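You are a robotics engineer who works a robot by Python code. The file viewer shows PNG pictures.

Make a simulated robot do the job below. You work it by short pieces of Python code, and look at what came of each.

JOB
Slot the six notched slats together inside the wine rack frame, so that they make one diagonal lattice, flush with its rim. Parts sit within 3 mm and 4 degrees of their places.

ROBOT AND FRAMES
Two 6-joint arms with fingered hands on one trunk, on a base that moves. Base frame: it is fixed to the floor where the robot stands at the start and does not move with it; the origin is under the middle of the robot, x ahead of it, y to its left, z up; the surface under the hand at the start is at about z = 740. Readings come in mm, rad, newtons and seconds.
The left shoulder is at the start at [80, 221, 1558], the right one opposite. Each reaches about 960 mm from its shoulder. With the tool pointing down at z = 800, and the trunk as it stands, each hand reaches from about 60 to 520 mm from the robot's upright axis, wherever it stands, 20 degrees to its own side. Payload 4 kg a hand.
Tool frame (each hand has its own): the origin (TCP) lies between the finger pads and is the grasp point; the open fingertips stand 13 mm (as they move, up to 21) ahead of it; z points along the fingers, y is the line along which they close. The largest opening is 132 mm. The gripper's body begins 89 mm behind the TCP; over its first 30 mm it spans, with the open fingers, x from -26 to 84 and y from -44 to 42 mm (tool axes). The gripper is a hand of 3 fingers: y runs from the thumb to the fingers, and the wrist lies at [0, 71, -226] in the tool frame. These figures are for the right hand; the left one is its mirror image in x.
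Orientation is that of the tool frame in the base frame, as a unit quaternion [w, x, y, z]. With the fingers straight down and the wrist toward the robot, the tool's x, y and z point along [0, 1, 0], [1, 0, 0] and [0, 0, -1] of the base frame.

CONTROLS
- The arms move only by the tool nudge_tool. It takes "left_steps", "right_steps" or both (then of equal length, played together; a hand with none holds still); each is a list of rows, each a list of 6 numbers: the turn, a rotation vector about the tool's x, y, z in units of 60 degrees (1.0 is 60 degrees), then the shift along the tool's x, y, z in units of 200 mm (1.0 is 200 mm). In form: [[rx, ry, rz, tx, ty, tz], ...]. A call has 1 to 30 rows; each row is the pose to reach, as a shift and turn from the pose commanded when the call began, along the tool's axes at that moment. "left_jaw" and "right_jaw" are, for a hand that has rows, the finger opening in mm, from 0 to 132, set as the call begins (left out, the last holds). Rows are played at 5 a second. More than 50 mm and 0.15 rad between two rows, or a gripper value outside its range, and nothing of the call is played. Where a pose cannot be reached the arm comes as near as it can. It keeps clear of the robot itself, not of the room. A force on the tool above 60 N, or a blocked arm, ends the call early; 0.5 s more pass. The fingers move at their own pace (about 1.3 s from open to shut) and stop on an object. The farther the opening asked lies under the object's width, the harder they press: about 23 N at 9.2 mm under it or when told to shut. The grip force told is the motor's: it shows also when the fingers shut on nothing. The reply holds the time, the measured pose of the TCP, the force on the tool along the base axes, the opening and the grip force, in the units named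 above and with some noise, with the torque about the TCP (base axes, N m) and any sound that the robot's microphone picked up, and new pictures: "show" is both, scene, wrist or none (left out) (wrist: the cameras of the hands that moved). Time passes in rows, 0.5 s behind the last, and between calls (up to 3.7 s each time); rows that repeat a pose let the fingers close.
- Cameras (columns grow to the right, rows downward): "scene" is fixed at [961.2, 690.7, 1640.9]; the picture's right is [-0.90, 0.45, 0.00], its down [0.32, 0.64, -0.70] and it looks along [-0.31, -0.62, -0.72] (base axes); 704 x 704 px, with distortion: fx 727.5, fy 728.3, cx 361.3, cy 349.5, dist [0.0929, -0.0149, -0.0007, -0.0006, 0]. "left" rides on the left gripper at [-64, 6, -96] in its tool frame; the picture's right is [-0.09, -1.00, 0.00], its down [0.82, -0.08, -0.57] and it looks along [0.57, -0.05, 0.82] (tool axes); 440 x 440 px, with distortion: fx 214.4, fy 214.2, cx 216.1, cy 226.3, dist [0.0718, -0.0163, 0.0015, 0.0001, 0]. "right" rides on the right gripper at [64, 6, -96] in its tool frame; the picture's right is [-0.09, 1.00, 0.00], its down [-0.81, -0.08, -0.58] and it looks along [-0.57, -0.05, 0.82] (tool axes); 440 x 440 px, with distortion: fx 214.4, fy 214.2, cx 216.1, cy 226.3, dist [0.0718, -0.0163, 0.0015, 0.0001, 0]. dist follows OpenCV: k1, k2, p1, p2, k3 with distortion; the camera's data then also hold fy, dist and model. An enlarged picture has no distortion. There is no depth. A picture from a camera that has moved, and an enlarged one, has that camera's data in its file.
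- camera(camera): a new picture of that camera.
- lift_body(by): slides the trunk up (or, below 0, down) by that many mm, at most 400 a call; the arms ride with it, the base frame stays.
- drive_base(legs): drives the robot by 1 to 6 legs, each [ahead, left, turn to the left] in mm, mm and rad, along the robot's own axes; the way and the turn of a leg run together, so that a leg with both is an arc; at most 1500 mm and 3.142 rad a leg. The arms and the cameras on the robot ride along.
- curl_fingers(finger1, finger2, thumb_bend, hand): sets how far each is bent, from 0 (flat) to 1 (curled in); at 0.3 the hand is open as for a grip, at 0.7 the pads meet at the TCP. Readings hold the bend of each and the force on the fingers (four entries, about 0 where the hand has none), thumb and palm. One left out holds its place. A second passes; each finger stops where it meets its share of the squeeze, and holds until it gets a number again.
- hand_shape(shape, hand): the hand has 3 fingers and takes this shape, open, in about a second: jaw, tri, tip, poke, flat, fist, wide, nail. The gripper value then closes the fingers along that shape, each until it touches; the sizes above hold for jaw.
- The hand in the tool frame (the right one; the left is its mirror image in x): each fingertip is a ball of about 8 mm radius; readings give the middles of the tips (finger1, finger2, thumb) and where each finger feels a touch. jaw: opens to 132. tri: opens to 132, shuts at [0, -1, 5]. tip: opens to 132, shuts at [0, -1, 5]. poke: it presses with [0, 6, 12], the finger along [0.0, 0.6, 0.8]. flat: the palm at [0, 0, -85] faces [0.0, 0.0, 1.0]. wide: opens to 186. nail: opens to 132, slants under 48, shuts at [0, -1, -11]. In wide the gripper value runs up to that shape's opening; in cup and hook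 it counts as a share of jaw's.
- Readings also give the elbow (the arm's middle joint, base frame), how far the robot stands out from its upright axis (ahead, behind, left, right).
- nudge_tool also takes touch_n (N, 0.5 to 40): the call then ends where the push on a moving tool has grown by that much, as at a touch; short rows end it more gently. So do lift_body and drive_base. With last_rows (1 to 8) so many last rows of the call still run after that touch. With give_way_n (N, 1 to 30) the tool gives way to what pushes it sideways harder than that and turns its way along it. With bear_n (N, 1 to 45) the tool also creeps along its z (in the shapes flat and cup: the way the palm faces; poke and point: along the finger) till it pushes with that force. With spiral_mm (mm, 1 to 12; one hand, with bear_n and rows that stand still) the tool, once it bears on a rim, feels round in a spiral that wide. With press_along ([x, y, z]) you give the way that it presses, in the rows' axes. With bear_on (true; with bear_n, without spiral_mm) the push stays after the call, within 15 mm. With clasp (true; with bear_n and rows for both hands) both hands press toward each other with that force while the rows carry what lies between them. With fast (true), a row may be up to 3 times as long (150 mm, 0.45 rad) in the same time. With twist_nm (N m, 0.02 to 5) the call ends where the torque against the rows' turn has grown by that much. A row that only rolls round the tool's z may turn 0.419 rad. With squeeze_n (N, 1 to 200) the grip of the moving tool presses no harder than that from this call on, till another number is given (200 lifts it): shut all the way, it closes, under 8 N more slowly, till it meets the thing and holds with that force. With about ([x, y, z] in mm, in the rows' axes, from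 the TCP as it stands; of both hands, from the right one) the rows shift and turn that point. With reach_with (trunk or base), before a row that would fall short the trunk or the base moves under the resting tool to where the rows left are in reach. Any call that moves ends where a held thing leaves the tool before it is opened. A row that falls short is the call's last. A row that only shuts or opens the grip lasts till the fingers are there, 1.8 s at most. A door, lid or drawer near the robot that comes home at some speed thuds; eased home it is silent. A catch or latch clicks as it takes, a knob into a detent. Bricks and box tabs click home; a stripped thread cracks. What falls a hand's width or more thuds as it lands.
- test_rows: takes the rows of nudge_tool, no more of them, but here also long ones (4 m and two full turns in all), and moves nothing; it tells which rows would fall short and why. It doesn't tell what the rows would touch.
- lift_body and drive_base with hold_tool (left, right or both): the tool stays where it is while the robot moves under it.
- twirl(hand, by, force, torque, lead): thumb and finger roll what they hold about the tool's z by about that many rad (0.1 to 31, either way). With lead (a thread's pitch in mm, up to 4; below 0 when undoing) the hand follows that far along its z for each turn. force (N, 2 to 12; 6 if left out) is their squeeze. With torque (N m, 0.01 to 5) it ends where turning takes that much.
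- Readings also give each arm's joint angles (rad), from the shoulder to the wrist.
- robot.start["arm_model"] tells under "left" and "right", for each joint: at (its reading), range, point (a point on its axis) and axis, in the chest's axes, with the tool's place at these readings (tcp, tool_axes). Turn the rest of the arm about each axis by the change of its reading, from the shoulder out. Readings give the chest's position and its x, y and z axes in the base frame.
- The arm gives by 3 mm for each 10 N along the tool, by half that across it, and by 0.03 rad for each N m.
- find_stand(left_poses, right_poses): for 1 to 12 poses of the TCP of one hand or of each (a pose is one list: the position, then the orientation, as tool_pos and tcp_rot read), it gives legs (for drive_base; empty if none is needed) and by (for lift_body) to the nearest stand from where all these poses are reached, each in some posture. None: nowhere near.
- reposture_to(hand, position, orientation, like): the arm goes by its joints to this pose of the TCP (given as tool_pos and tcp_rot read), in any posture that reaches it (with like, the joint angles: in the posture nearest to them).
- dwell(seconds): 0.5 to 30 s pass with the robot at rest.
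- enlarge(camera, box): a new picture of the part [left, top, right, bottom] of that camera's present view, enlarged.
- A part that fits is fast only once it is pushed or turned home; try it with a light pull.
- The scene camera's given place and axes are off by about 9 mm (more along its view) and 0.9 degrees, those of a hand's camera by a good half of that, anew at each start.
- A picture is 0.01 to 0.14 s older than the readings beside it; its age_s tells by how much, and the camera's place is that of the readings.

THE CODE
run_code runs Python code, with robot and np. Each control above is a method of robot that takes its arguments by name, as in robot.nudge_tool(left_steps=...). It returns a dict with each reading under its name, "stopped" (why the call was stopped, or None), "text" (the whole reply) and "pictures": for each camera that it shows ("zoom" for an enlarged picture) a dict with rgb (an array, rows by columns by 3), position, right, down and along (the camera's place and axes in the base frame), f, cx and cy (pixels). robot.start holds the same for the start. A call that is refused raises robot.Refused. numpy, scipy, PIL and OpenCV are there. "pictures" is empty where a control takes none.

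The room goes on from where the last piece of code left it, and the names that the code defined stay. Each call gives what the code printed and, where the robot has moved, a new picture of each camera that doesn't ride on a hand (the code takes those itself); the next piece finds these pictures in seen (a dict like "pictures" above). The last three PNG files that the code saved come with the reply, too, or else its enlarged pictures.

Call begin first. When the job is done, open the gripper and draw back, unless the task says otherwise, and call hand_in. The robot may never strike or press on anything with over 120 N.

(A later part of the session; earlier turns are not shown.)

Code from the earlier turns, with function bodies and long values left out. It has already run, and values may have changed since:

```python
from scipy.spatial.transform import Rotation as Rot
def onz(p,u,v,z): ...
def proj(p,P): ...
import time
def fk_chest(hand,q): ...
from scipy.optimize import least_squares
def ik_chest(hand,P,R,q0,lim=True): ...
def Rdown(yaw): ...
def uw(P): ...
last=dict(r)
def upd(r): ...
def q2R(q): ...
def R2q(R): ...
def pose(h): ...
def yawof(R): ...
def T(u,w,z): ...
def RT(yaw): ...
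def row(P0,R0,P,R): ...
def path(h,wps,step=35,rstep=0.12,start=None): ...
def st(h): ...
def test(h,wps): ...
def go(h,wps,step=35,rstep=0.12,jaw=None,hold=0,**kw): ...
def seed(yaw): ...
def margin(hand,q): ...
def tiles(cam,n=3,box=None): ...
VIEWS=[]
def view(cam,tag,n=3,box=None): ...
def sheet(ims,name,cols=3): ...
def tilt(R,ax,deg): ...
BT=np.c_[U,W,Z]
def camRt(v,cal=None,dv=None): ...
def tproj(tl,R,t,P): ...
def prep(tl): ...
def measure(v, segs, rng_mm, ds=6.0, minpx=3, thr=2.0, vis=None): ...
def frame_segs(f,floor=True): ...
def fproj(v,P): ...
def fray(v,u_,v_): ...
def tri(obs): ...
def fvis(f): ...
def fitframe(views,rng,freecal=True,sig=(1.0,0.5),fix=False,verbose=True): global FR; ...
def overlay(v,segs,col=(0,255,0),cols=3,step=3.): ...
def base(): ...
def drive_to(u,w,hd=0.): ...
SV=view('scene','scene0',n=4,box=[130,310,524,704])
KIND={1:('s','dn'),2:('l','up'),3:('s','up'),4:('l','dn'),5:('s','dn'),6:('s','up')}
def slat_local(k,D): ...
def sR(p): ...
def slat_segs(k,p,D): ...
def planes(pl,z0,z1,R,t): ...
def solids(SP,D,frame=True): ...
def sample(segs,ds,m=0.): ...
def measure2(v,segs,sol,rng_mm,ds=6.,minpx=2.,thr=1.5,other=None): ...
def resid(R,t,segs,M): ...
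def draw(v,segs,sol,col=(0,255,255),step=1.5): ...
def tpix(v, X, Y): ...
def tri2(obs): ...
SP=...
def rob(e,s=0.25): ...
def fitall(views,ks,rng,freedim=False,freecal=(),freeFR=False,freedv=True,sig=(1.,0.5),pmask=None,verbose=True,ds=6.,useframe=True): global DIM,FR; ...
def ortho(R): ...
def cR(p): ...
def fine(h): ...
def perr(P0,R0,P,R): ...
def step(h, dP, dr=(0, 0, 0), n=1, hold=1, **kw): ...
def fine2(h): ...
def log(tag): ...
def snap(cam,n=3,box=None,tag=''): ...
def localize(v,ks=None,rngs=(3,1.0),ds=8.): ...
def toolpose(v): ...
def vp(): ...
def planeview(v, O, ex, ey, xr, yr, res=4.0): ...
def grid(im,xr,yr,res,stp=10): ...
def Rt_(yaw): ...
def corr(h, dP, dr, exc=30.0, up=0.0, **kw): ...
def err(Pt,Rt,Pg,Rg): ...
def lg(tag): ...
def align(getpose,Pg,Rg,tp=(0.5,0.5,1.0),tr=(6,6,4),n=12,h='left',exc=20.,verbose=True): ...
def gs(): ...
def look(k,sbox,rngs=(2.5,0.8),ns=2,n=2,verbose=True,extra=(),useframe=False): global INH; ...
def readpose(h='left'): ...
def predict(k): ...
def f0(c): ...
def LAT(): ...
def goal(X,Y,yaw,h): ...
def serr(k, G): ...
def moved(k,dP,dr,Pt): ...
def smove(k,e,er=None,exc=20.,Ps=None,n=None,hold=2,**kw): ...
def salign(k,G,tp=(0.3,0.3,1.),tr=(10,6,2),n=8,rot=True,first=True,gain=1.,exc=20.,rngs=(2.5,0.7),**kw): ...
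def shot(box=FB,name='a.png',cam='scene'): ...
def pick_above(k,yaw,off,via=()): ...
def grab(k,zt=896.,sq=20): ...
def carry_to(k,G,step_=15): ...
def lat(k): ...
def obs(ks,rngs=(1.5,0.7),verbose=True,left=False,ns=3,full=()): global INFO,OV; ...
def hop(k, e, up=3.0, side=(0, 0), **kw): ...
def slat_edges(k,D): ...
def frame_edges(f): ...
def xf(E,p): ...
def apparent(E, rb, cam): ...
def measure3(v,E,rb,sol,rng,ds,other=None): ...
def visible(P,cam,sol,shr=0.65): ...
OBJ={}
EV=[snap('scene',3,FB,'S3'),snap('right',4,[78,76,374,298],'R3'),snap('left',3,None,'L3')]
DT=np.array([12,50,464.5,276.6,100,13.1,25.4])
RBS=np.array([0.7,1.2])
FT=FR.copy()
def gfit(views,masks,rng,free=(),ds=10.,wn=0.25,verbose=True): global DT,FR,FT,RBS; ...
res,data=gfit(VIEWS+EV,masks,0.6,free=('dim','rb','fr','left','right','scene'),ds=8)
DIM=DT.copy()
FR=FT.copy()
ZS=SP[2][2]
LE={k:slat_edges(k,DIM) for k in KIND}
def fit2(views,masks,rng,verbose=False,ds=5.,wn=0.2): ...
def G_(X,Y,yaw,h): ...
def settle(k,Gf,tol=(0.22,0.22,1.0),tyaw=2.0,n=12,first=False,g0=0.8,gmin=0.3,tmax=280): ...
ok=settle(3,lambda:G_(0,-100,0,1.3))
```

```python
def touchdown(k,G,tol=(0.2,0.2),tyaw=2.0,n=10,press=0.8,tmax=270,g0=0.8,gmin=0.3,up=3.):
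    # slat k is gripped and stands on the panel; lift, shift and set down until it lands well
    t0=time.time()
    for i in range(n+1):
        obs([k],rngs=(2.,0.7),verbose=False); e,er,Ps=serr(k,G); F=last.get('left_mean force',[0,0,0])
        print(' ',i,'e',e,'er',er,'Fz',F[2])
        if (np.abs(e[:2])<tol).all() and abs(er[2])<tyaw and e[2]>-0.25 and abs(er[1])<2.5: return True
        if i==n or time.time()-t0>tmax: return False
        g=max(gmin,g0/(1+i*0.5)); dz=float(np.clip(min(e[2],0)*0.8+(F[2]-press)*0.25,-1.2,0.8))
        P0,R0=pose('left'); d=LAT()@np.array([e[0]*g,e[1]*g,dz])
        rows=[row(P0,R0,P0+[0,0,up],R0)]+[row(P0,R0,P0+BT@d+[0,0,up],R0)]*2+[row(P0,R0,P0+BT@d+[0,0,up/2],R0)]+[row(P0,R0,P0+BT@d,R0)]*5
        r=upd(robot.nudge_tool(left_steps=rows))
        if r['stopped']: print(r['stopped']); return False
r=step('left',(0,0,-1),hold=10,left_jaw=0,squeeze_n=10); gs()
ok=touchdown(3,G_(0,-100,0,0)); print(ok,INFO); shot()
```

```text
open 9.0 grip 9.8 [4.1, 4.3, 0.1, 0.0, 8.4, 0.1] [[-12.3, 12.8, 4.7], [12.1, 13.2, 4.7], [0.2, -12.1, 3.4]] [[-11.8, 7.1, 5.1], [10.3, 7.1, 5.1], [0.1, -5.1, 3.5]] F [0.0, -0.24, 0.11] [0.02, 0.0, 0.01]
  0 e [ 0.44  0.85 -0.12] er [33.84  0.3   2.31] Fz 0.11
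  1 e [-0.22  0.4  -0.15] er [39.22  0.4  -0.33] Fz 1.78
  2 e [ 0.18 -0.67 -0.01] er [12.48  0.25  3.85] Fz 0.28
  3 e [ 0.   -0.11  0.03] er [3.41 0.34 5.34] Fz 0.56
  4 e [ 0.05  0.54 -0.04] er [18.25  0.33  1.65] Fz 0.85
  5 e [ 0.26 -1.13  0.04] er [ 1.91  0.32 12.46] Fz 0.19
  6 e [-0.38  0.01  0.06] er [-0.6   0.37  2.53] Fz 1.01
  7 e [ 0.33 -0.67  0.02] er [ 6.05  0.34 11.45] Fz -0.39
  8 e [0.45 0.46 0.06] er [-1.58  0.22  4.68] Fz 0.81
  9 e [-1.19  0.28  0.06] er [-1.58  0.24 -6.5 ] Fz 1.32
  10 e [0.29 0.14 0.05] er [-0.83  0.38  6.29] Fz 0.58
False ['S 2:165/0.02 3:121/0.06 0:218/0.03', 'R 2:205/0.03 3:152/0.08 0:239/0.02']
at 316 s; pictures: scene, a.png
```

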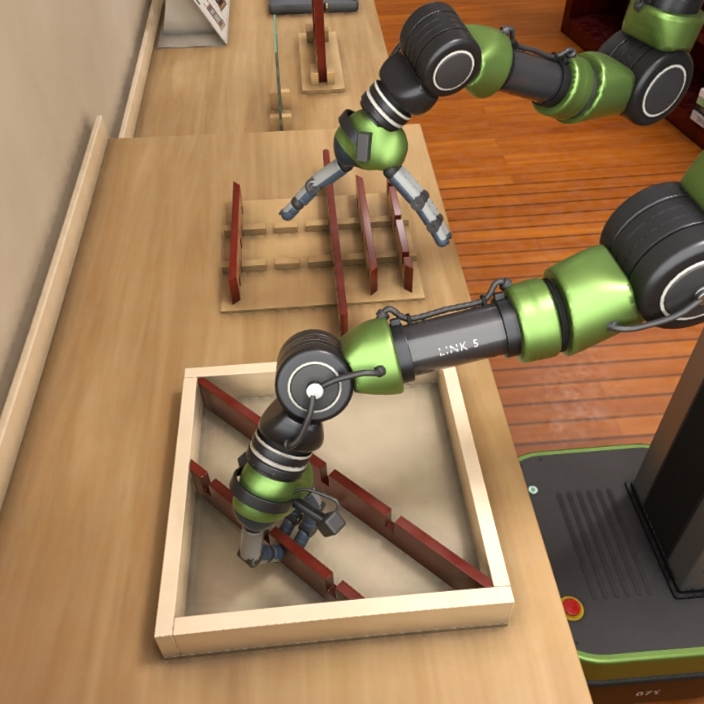

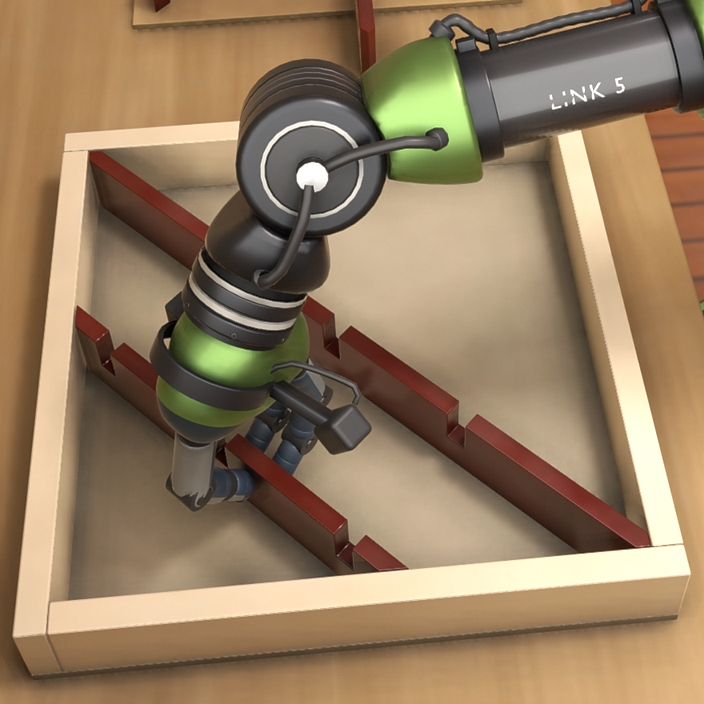

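```python
r=step('left',(0,0,0),hold=6,left_jaw=0,squeeze_n=22); gs()
ok=touchdown(3,G_(0,-100,0,0),tol=(0.25,0.22),tyaw=2.5,up=5.,g0=0.5,gmin=0.25,n=11); print(ok,INFO); shot()
```

```text
open 9.1 grip 22.0 [10.2, 10.2, 0.1, 0.0, 20.4, 0.0] [[-11.6, 11.4, 3.7], [11.6, 11.6, 5.1], [0.2, -10.7, 3.3]] [[-12.4, 6.9, 3.5], [10.6, 7.0, 3.4], [0.0, -4.3, 4.4]] F [-0.22, 0.37, 0.0] [0.02, -0.02, 0.02]
  0 e [0.34 0.11 0.01] er [7.24 0.38 6.1 ] Fz 0.0
  1 e [ 0.09 -0.58  0.01] er [8.26 0.34 7.92] Fz -0.56
  2 e [0.16 0.83 0.06] er [-0.66  0.29  0.18] Fz 0.31
  3 e [0.67 0.52 0.01] er [8.81 0.23 3.43] Fz 0.2
  4 e [0.97 0.31 0.06] er [-0.69  0.27  3.78] Fz 1.46
  5 e [0.11 0.17 0.04] er [0.37 0.37 4.63] Fz 1.01
  6 e [-0.22  0.58  0.05] er [-1.44  0.26 -0.98] Fz 0.09
  7 e [ 0.26 -0.92  0.05] er [1.32 0.29 2.57] Fz 0.24
  8 e [ 0.28 -0.36  0.06] er [-0.2   0.33  5.59] Fz 2.23
  9 e [-0.64  0.41  0.06] er [-1.58  0.23 -3.11] Fz 1.9
  10 e [-0.03 -0.67  0.03] er [4.79 0.34 3.24] Fz 2.16
  11 e [ 0.2   0.79 -0.18] er [10.42  1.52  0.42] Fz -0.78
False ['S 2:163/0.02 3:113/0.05 0:222/0.03', 'R 2:205/0.03 3:161/0.08 0:237/0.02']
at 339 s; pictures: scene, a.png
```

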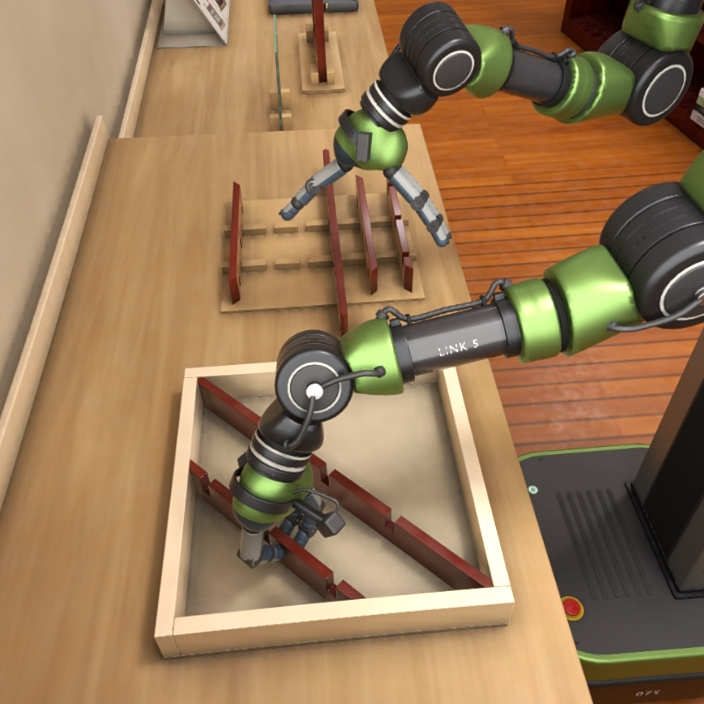

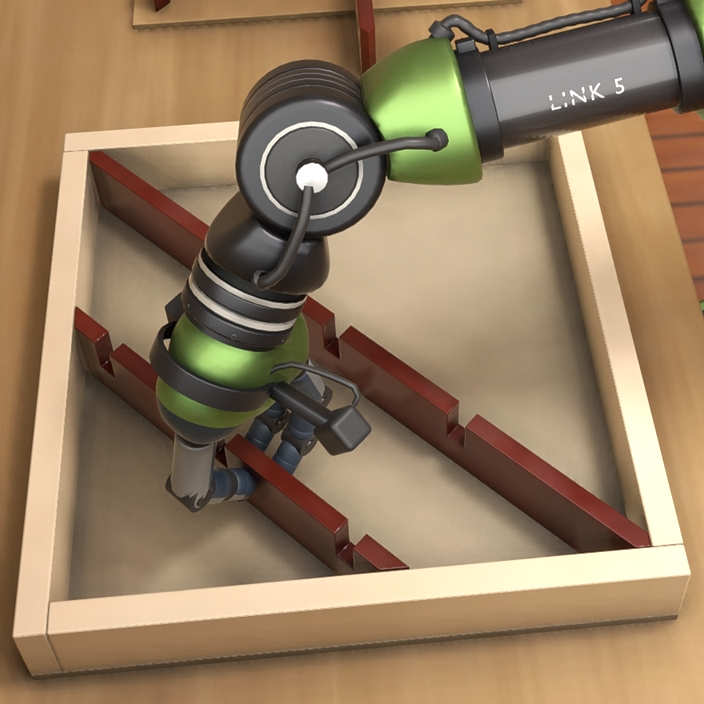

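```python
smove(3,(0.2,7,4),n=2)
ok=salign(3,G_(0,-94,0,4),tp=(1,1.5,1.5),tr=(12,7,1.2),n=8,rngs=(3,1.5,0.7)); print(ok)
if ok:
    e,er,_=serr(3,G_(0,-100,0,3)); smove(3,e,n=2); smove(3,(0,0,-4),n=2,hold=4)
    obs([3],rngs=(3,1.5,0.7))
shot()
```

```text
0 e [-1.1   0.44  0.36] er [15.19 17.23  3.86] F [0.15, 0.28, -0.35] t 339.7
  1 e [-0.11 -0.27 -0.39] er [-1.64 -2.82 -3.41] F [0.07, 0.16, -1.06] t 340.9
  2 e [-0.27 -0.62  0.92] er [-19.59  -0.88  -4.29] F [0.06, -0.03, -0.95] t 342.2
  3 e [ 1.1  -0.84  0.07] er [ 1.56 -1.21  5.41] F [-0.06, 0.25, -0.86] t 343.5
  4 e [-0.88  0.43 -0.58] er [-0.93  0.32 -1.5 ] F [0.12, -0.44, -0.7] t 344.8
  5 e [-0.34  0.27  0.35] er [-2.06  1.95 -0.5 ] F [0.11, -0.04, -1.28] t 346.2
True
S 2:166/0.01 3:119/0.04 0:221/0.03 | R 2:206/0.03 3:165/0.08 0:235/0.03
  slat 2 [ 0.56 -0.4  -0.    0.42]
  slat 3 [ -1.   -99.03  -0.05   1.66]
at 348 s; pictures: scene, a.png
```

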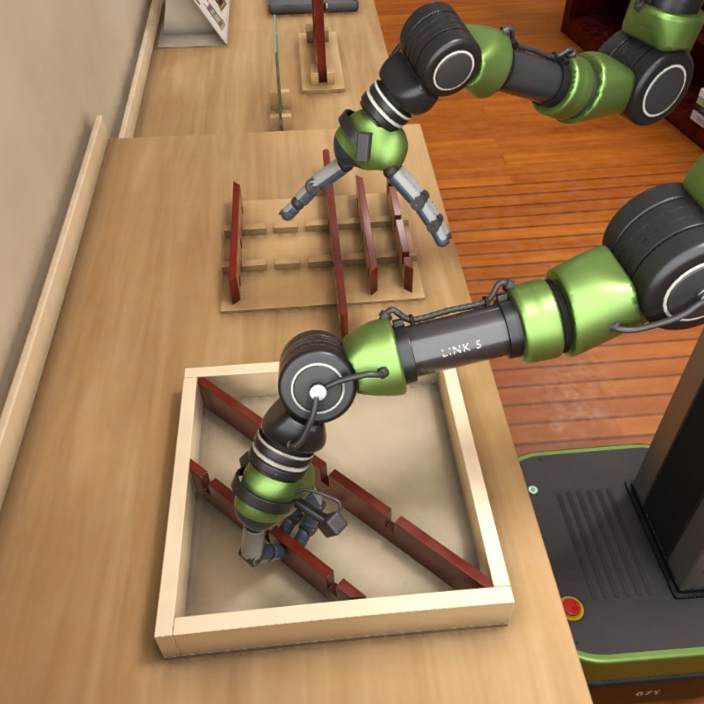

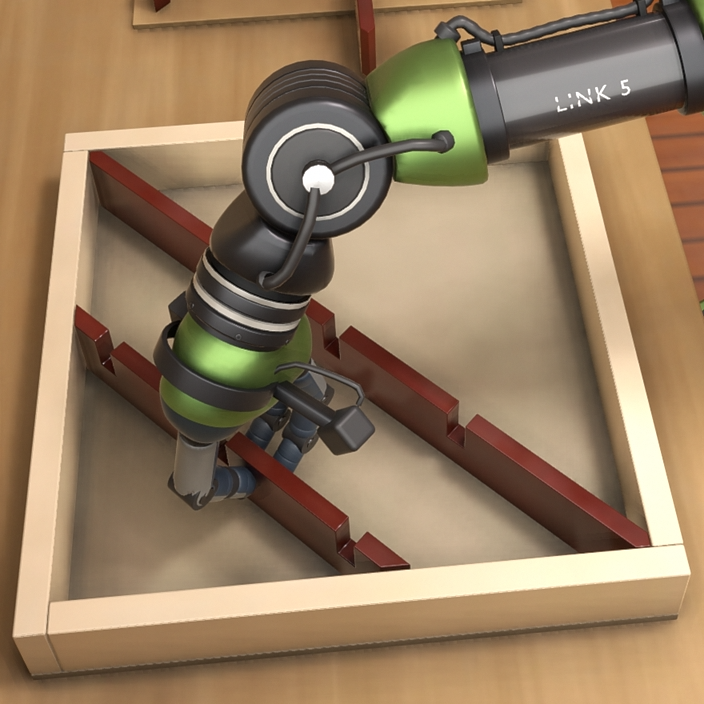

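```python
ok=touchdown(3,G_(0,-100,0,0),tol=(0.27,0.27),tyaw=2.7,up=3.,g0=0.7,gmin=0.25,n=12); print(ok,INFO); shot()
```

```text
0 e [ 1.   -0.97  0.05] er [-0.46  0.21 -1.66] Fz 1.53
  1 e [0.03 0.17 0.05] er [-2.53  0.2  -1.5 ] Fz 0.27
True ['S 2:166/0.02 3:114/0.05 0:221/0.03', 'R 2:205/0.03 3:160/0.07 0:241/0.02']
at 350 s; pictures: scene, a.png
```

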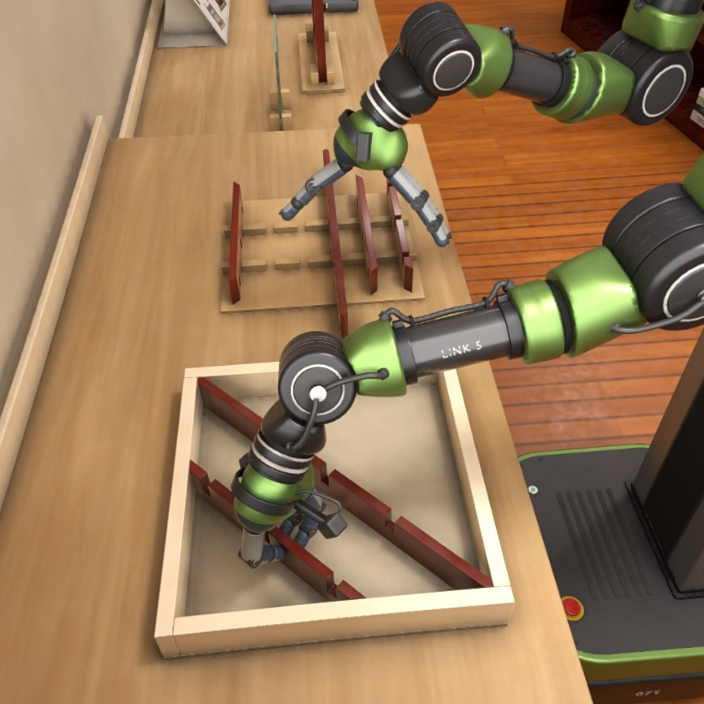

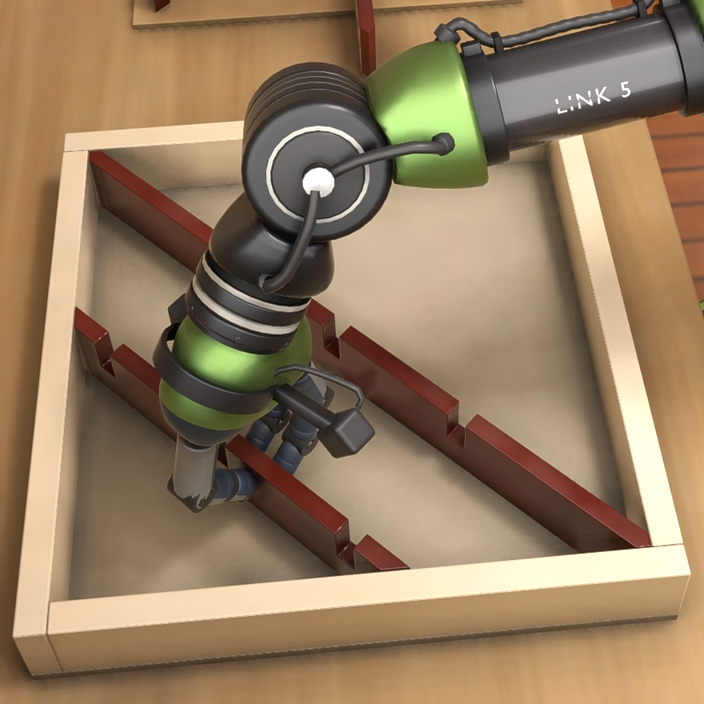

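```python
def release(k,check=True,jaw=26):
    for sq in (10,4):
        step('left',(0,0,0),hold=4,left_jaw=0,squeeze_n=sq); 
        if check: obs([k],verbose=False); print(sq,last['left_gripper_force'],lat(k),SP[k][4:])
    step('left',(0,0,0),hold=8,left_jaw=jaw); gs()
    obs([k],rngs=(2.5,0.7)); print(SP[k])
release(3); shot()
```

```text
10 10.1 [  -0.02 -100.18   -0.04    1.56] [-0.01  0.1 ]
4 4.5 [  -0.02 -100.19   -0.01    1.59] [-0.01  0.61]
open 25.5 grip 0.1 [0.1, 0.1, 0.1, 0.0, 0.0, 0.0] [[-12.3, 19.6, 5.3], [11.8, 20.8, 5.1], [0.2, -22.6, 4.7]] [[-12.5, 5.5, 4.8], [11.0, 5.9, 4.7], [-0.1, -5.9, 5.5]] F [0.03, -0.34, 0.18] [-0.02, 0.0, 0.0]
S 2:162/0.02 3:124/0.05 0:223/0.03 | R 2:205/0.03 3:158/0.07 0:237/0.02
  slat 2 [ 0.56 -0.4  -0.    0.4 ]
  slat 3 [  -0.01 -100.19   -0.05    1.55]
[711.62 544.58 907.34 135.04  -0.01   0.08]
at 356 s; pictures: scene, a.png
```

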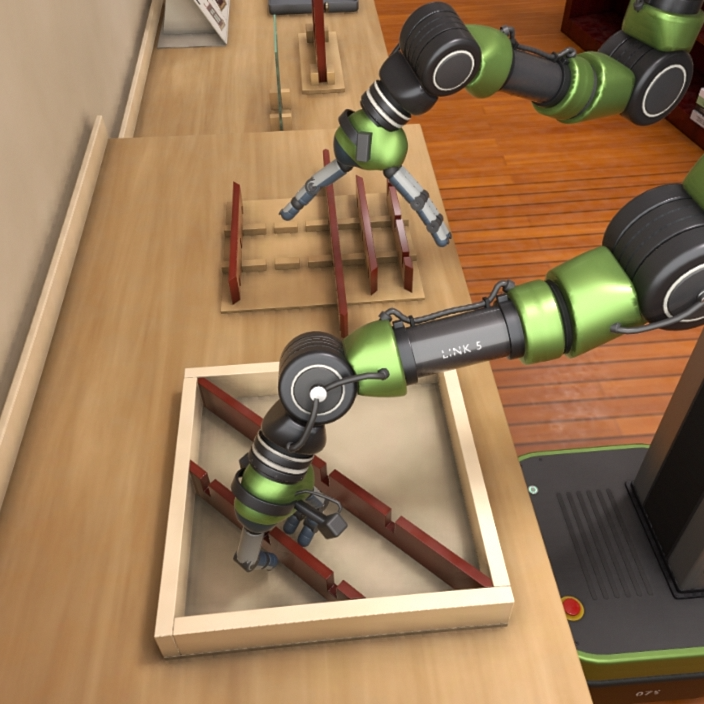

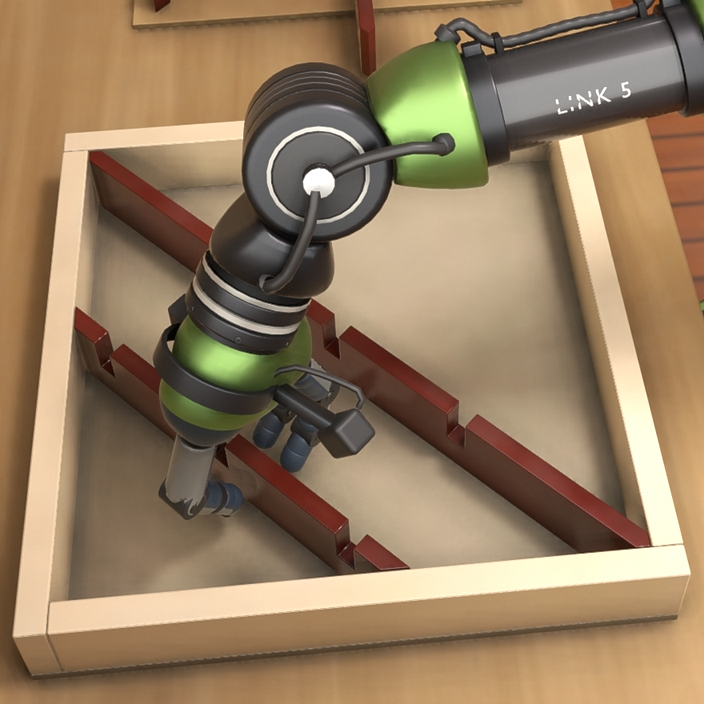

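```python
PLACED=[2,3]
for j in PLACED: SP[j][2]=ZS; SP[j][4:]=0
def hstep(d,**kw): return step('left',LAT()@np.array(d,float),**kw)
st('left')
hstep((0,0,35),n=5,hold=0); hstep((0,100,0),n=6,hold=1)
def vp3():
    v=localize(snap('left',3)); return toolpose(v)+(v,)
def tlat():
    Pt,Rt,v=vp3(); q=LAT().T@(Pt-np.array([FR[0],FR[1],ZS])); print('tool in lattice',q,Rot.from_matrix(Rt_(-135).T@Rt).as_rotvec()*1e3,'mad',round(v['mad'],2),v['n']); return q
q=tlat()
r=hstep((24-q[0],-0.4-q[1],-9.5-q[2]),n=7,touch_n=3,hold=2); q=tlat()
if not r['stopped']:
    r=step('left',(0,0,0),hold=10,left_jaw=0,squeeze_n=22); gs()
    PLACED=[3]
    ok=touchdown(2,G_(0,-0.1,0,0),tol=(0.22,0.22),tyaw=1.8,up=3.,g0=0.8,gmin=0.25,n=10,tmax=230); print(ok,INFO)
shot()
```

```text
left uwz [695.3  562.23 895.8 ] yaw -135.5 zaxis [0.001, -0.035, -0.999] F [0.25 0.74 0.3 ] open 25.5 grip 0.1 q [ 0.09  0.44  0.    0.99 -0.5  -0.92 -2.25] stop: None
tool in lattice [23.67 -1.86 22.65] [-18.63  25.54   7.3 ] mad 0.15 323
tool in lattice [24.06  1.26 -9.87] [-19.86  25.47   8.62] mad 0.17 248
open 10.0 grip 21.5 [10.4, 10.2, 0.1, 0.0, 20.5, 0.0] [[-11.7, 9.9, 4.7], [12.3, 10.4, 5.4], [-0.1, -12.4, 3.5]] [[-12.6, 5.2, 4.9], [11.1, 5.5, 4.4], [0.8, -6.6, 2.9]] F [0.12, -0.3, 0.11] [-0.04, -0.01, 0.03]
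  0 e [-0.32  0.69 -0.45] er [21.87 -1.32 -0.75] Fz 0.11
  1 e [ 0.    0.9  -0.19] er [36.77  0.05 -0.27] Fz 0.4
  2 e [ 0.19  0.9  -0.14] er [28.79  0.05  0.5 ] Fz -0.45
  3 e [-0.15  0.53 -0.16] er [30.15  0.03  0.68] Fz 0.01
  4 e [ 0.09  0.14 -0.13] er [25.41  0.04  0.4 ] Fz 1.05
True ['S 3:147/0.02 2:190/0.02 0:241/0.02', 'R 3:131/0.11 2:189/0.04 0:230/0.03']
at 371 s; pictures: scene, a.png
```

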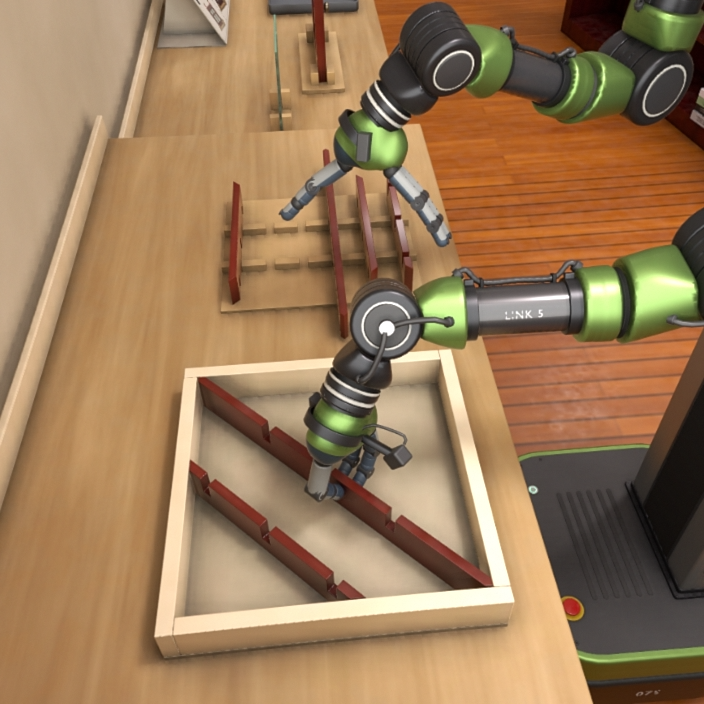

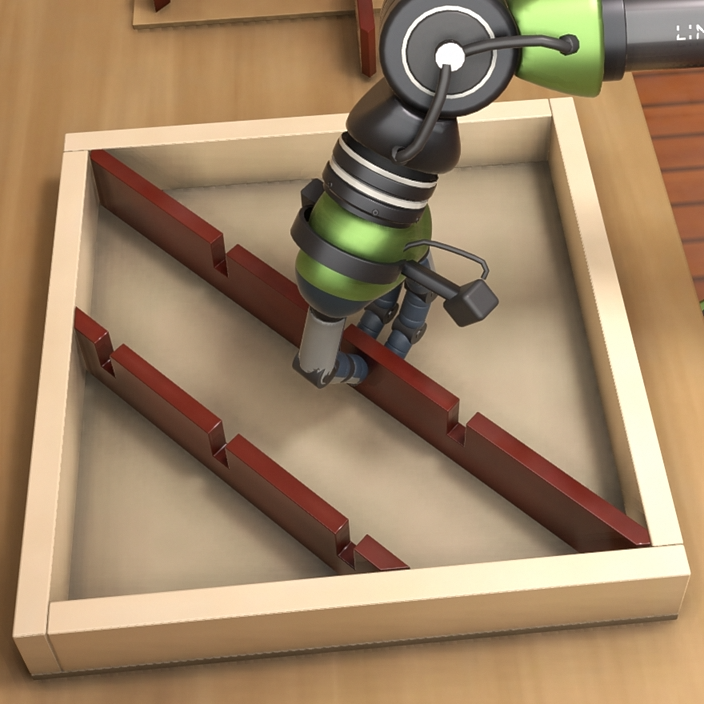

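```python
release(2); shot()
```

```text
10 10.1 [-0.1  -0.23  0.09 -0.39] [-0.   -0.79]
4 4.0 [-0.11 -0.22  0.05 -0.39] [-0.   -0.68]
open 26.0 grip 0.0 [0.0, 0.0, 0.0, 0.0, 0.1, 0.0] [[-11.9, 21.0, 5.5], [12.7, 21.0, 4.7], [0.5, -22.2, 3.9]] [[-12.5, 3.8, 5.7], [11.1, 3.4, 4.7], [0.0, -8.2, 3.4]] F [0.24, 0.17, 0.52] [-0.03, -0.01, 0.0]
S 3:147/0.02 2:201/0.01 0:241/0.02 | R 3:130/0.10 2:196/0.03 0:224/0.02
  slat 3 [  -0.04 -100.26    0.      1.39]
  slat 2 [-0.11 -0.22  0.01 -0.35]
[640.93 473.87 907.4  134.93  -0.01   0.07]
at 376 s; pictures: scene, a.png
```

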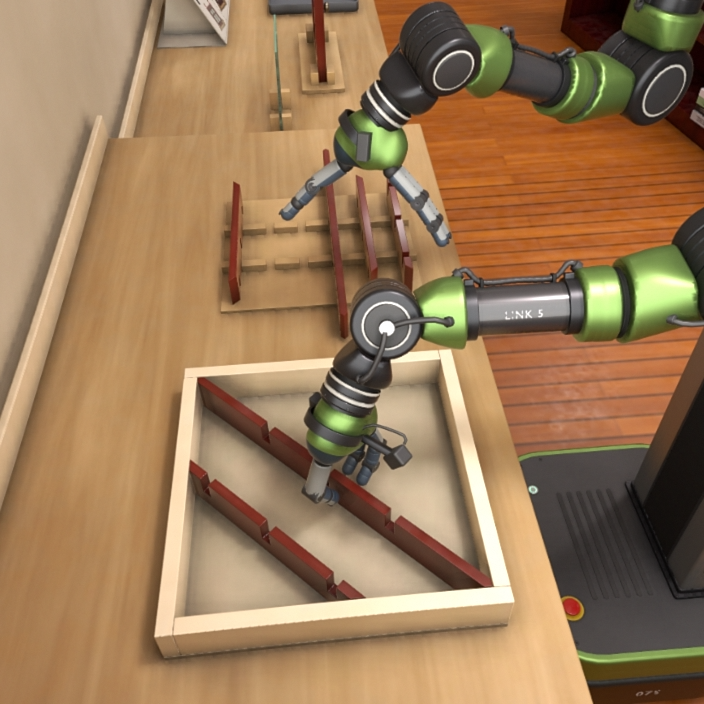

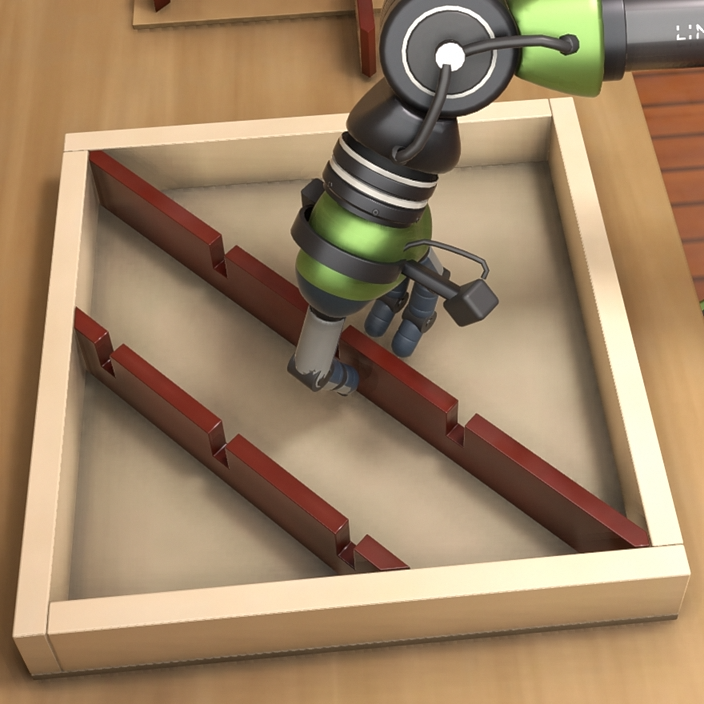

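```python
PLACED=[2,3]; SP[2][2]=ZS; SP[2][4:]=0
hstep((0,0,35),n=5,hold=0); go('left',[(T(600,460,1000),RT(-130))],hold=1); st('left')
o,d=fray(SV,282,133); b=o+d*(745-o[2])/d[2]; o,d=fray(SV,276.5,52.4); print('glass foot',b,'top',o+d*(b[1]-o[1])/d[1])
o,d=fray(SV,322,81); b=o+d*(750-o[2])/d[2]; o,d=fray(SV,319,0); print('red foot',b,'at least',o+d*(b[1]-o[1])/d[1])
def chk(bu,bw,cz,wps,q0,hand='left'):
    q=np.array(q0,float); out=[]
    for P,R in wps:
        q,e=ik_chest(hand,np.array(P,float)-[bu,bw,cz],R,q); out.append('%.2f'%margin(hand,q) if e<1e-3 else ' -- ')
    return out,q
wps=[((490,-50,z),Rt_(y)) for z,y in ((1000,-90),(975,-45),(965,-20),(960,0),(930,0),(896,0))]
for bu,bw,cz in [(75,-650,1555),(75,-650,1580),(75,-700,1555),(75,-700,1535),(75,-620,1580),(75,-670,1570)]:
    print(bu,bw,cz,*chk(bu,bw,cz,wps,[0.7,0.2,0,1.5,-0.6,-1.4,-2.3]))
print(last['chest position'],last['trunk travel left (down, up)']); shot()
```

```text
left uwz [599.05 459.89 998.5 ] yaw -130.1 zaxis [0.003, 0.004, -1.0] F [0.19 0.61 0.1 ] open 26.0 grip 0.1 q [-0.16  0.16  0.    1.68 -0.59 -1.44 -2.16] stop: None
glass foot [ 689.55 -610.81  745.  ] top [ 683.99 -610.81  933.68]
red foot [ 580.59 -852.19  750.  ] at least [ 577.68 -852.19  946.05]
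75 -650 1555 ['0.71', '0.33', '0.13', '0.01', '0.10', '0.17'] [ 0.75  0.61  0.    0.62 -0.46 -1.76 -0.71]
75 -650 1580 ['0.75', '0.39', '0.20', '0.09', '0.20', ' -- '] [ 0.75  0.78  0.    0.21 -0.45 -1.55 -0.6 ]
75 -700 1555 ['0.67', '0.42', '0.24', '0.13', '0.03', ' -- '] [ 0.81  0.83  0.    0.21 -0.49 -1.54 -0.67]
75 -700 1535 ['0.64', '0.37', '0.18', '0.06', '0.17', ' -- '] [ 0.81  0.86  0.    0.21 -0.49 -1.59 -0.69]
75 -620 1580 ['0.74', '0.34', '0.14', '0.02', '0.12', '0.16'] [ 0.7   0.57  0.    0.61 -0.44 -1.74 -0.65]
75 -670 1570 ['0.72', '0.40', '0.21', '0.10', '0.17', ' -- '] [ 0.77  0.8   0.    0.21 -0.47 -1.54 -0.63]
[131.0, 216.8, 1535.6] [-788.0, 52.0]
at 379 s; pictures: scene, a.png
```

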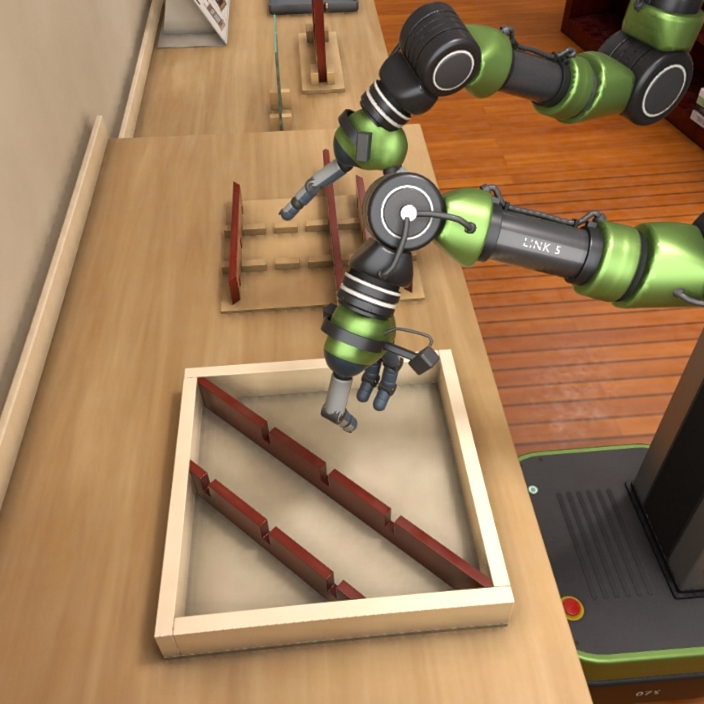

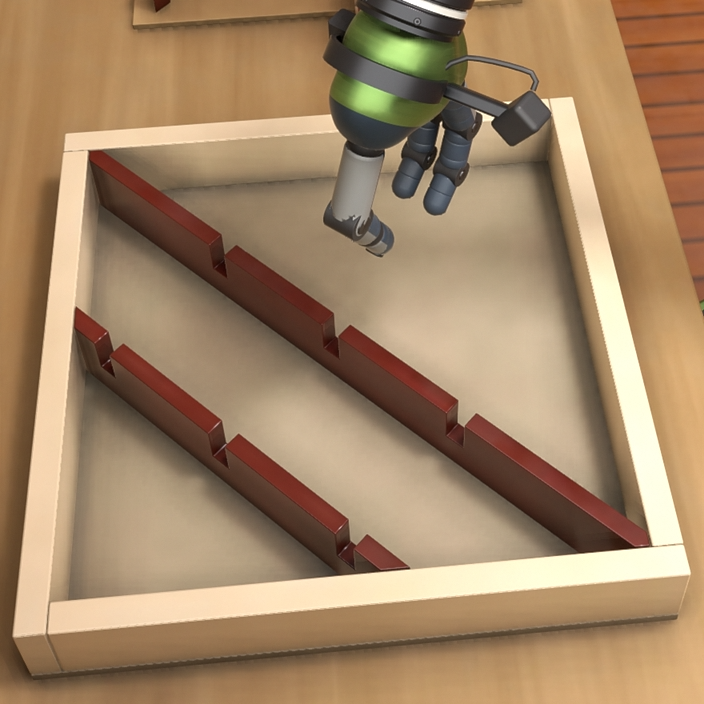

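```python
upd(robot.lift_body(by=42))
drive_to(70,-632); st('left'); st('right'); print(last['chest position'],last['stands out'])
via=[(T(540,-200,1030),RT(-100)),(T(500,-50,1000),RT(-70)),(T(495,-25,980),RT(-30)),(T(491,-35,960),RT(0))]
print(test('left',via+[(T(490,-50,935),RT(0)),(T(490,-50,895),RT(0))]))
b,_=base(); print(chk(b[0],b[1],last['chest position'][2],[(uw(P),BT.T@R) for P,R in via+[(T(490,-50,935),RT(0)),(T(490,-50,895),RT(0))]],last['left_joint angles']))
shot([150,0,500,350])
```

```text
base (array([  65.45, -613.06]), np.float64(-0.003117533951204954)) None
left uwz [ 624.72 -405.98 1038.7 ] yaw -130.8 zaxis [0.0, 0.0, -1.0] F [-0.7   0.16  0.6 ] open 26.0 grip 0.1 q [-0.16  0.16  0.    1.68 -0.59 -1.45 -2.17] stop: None
right uwz [ 598.09 -639.62 1102.7 ] yaw 160.0 zaxis [0.115, 0.32, -0.94] F [0.02 0.22 0.2 ] open 186.2 grip 0.1 q [-0.39  0.06  0.    1.96 -0.25 -1.29 -2.3 ] stop: None
[-160.9, -594.7, 1575.5] [643.0, 290.0, 305.0, 312.0]
every row is in reach
left fingertips at the last pose, as now bent (base frame): [[453.0, -244.0, 892.0], [461.0, -221.0, 892.0], [417.0, -217.0, 893.0]]
(['0.53', '0.51', '0.21', '0.04', '0.09', '0.16'], array([ 0.68,  0.58,  0.  ,  0.61, -0.43, -1.75, -0.64]))
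at 386 s; pictures: scene, a.png
```

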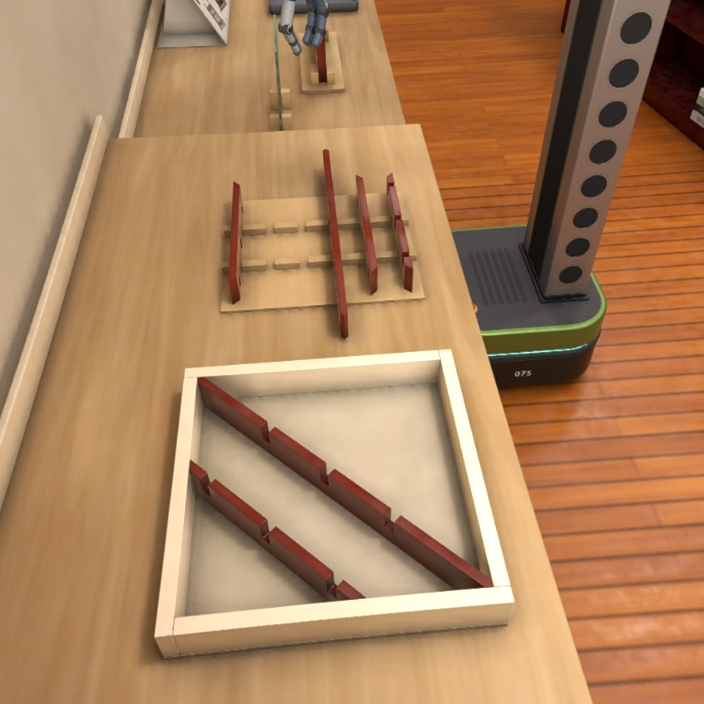

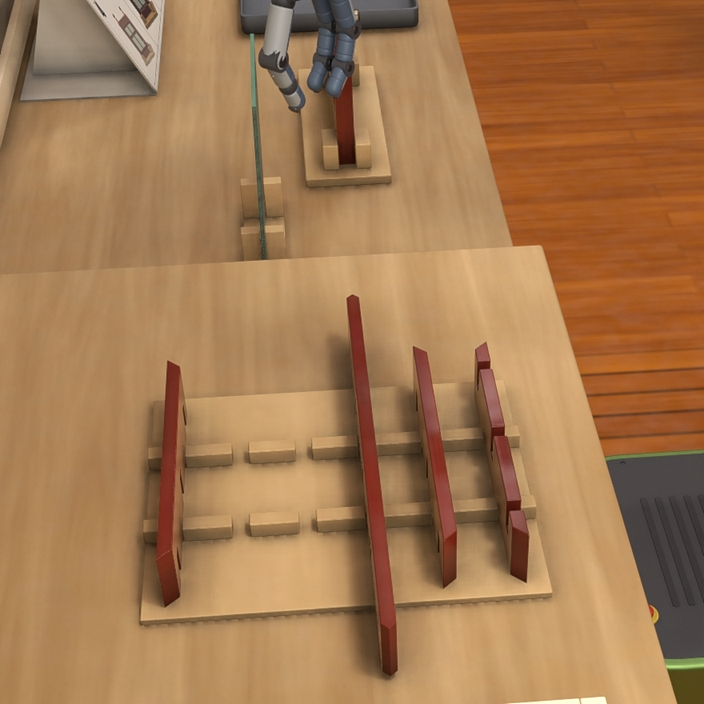

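```python
via=[(T(540,-200,1030),RT(-100)),(T(500,-50,1000),RT(-70)),(T(495,-20,975),RT(-30)),(T(491,-25,955),RT(0)),(T(490,-49,932),RT(0))]
go('left',via,step=25,rstep=0.1,jaw=26,hold=2); st('left')
print(align(vp,np.array([SP[6][0]-0.3,SP[6][1]-24,925.]),Rt_(0),tp=(0.7,1.0,1.5),tr=(7,7,5)))
Pt,Rt,v=vp(); print(v['mad'],v['n'],v['dv'])
sheet(draw(v,np.vstack([slat_segs(k,SP[k],DIM) for k in SP]),solids(SP,DIM)),'b.png',2)
shot([330,150,450,270])
```

```text
left uwz [486.67 -48.51 931.7 ] yaw 0.2 zaxis [0.002, 0.006, -1.0] F [-0.24 -0.2  -0.3 ] open 26.0 grip 0.0 q [ 0.7   0.48  0.    0.91 -0.46 -1.92 -0.73] stop: None
  0 [ 1.86 -1.94 -7.69] [-5.65  0.05 -3.09]
  1 [-1.01  0.18  0.03] [-5.67  0.19 -2.46]
  2 [ 0.21  0.84 -0.62] [-5.63  0.35 -2.61]
True
0.1627525167741819 276 [ 2.51 -0.89  0.    1.16  1.35 -0.07]
at 395 s; pictures: scene, b.png, a.png
```

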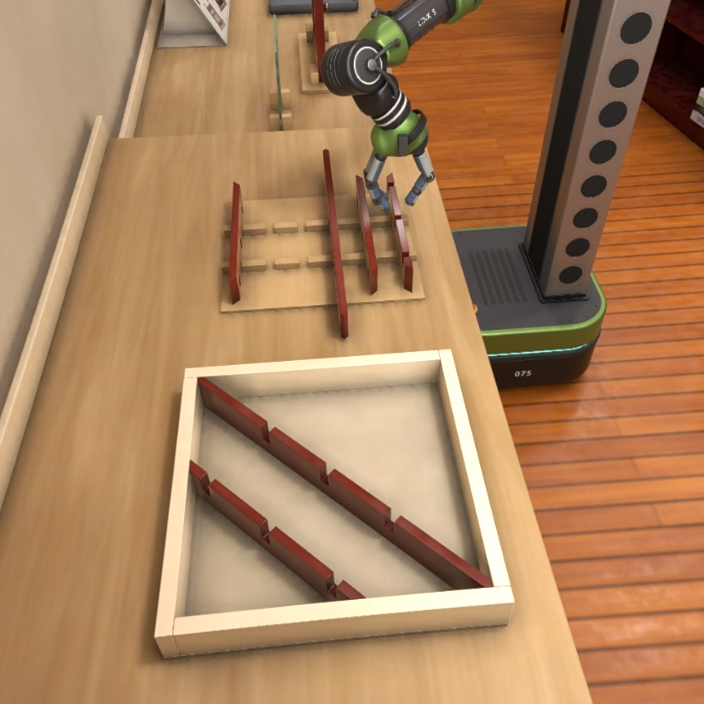

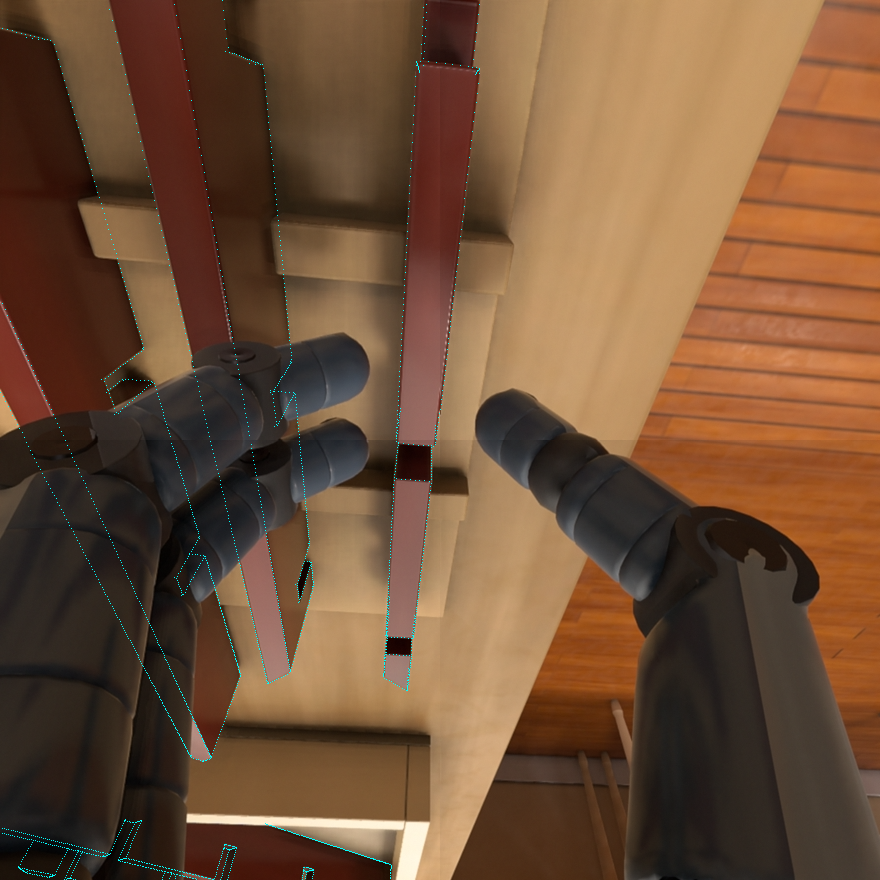

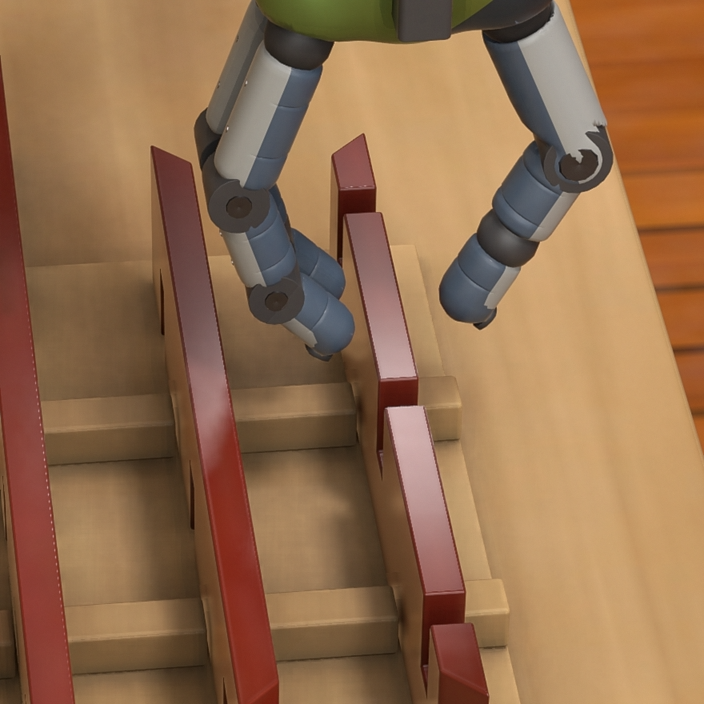

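```python
if grab(6,sq=22):
    step('left',(0,0,22),n=5,hold=0); 
    P,R=pose('left')
    wps=[(P+T(0,10,20),R),(P+T(0,35,47),R)]; tx=test('left',wps); print(tx[:150])
    if tx.startswith('every'):
        go('left',wps,step=12,hold=2); gs(); st('left')
        INH=(np.array([24.,0.5,-9.5]),Rot.from_euler('ZYX',[0,-1,179.5],degrees=True).as_matrix()); predict(6)
        v,sv=look(6,[270,95,500,325],rngs=(5,2,0.8))
        sheet(draw(v,slat_segs(6,SP[6],DIM),solids(SP,DIM)),'b.png',2)
shot([270,95,500,325])
```

```text
at [490.83 -50.78 896.11] slat [490.31 -25.76 905.49  89.93   0.     0.  ]
open 8.2 grip 21.6 [10.6, 10.5, 0.0, 0.0, 20.6, 0.0] [[-11.9, 11.4, 5.4], [11.7, 12.0, 5.6], [-0.1, -10.3, 3.2]] [[-11.4, 6.2, 4.8], [12.4, 6.3, 5.6], [0.8, -6.2, 4.4]] F [0.28, -0.18, 0.03] [0.0, -0.05, 0.0]
every row is in reach
left fingertips at the last pose, as now bent (base frame): [[456.0, -208.0, 960.0], [466.0, -186.0, 960.0], [440.0, -189.0, 962
open 8.2 grip 21.7 [10.6, 10.2, 0.0, 0.0, 20.8, 0.1] [[-11.2, 11.1, 5.4], [11.7, 12.0, 5.6], [0.3, -12.5, 2.7]] [[-10.7, 5.8, 4.8], [11.8, 5.7, 4.6], [-0.2, -6.1, 4.1]] F [-0.6, 0.18, -0.85] [0.0, 0.0, -0.07]
left uwz [491.51 -16.26 965.3 ] yaw 0.2 zaxis [0.002, 0.003, -1.0] F [-0.57  0.1   0.  ] open 8.2 grip 21.7 q [ 0.74  0.53  0.    0.92 -0.48 -1.96 -0.8 ] stop: None
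6 [491.85   9.99 974.22  89.81   0.99   3.09]
L 65 0 mad 0.20 0.00 dv [ 0.81  0.28 -0.55  0.2   1.43  0.32]
S 173 0 mad 0.09 0.00 dv [0. 0. 0. 0. 0. 0.]
tool [490.53 -15.81 964.69] in hand [25.83  1.38 -9.44] [   0.33   -1.21 -176.88]
at 403 s; pictures: scene, b.png, a.png
```

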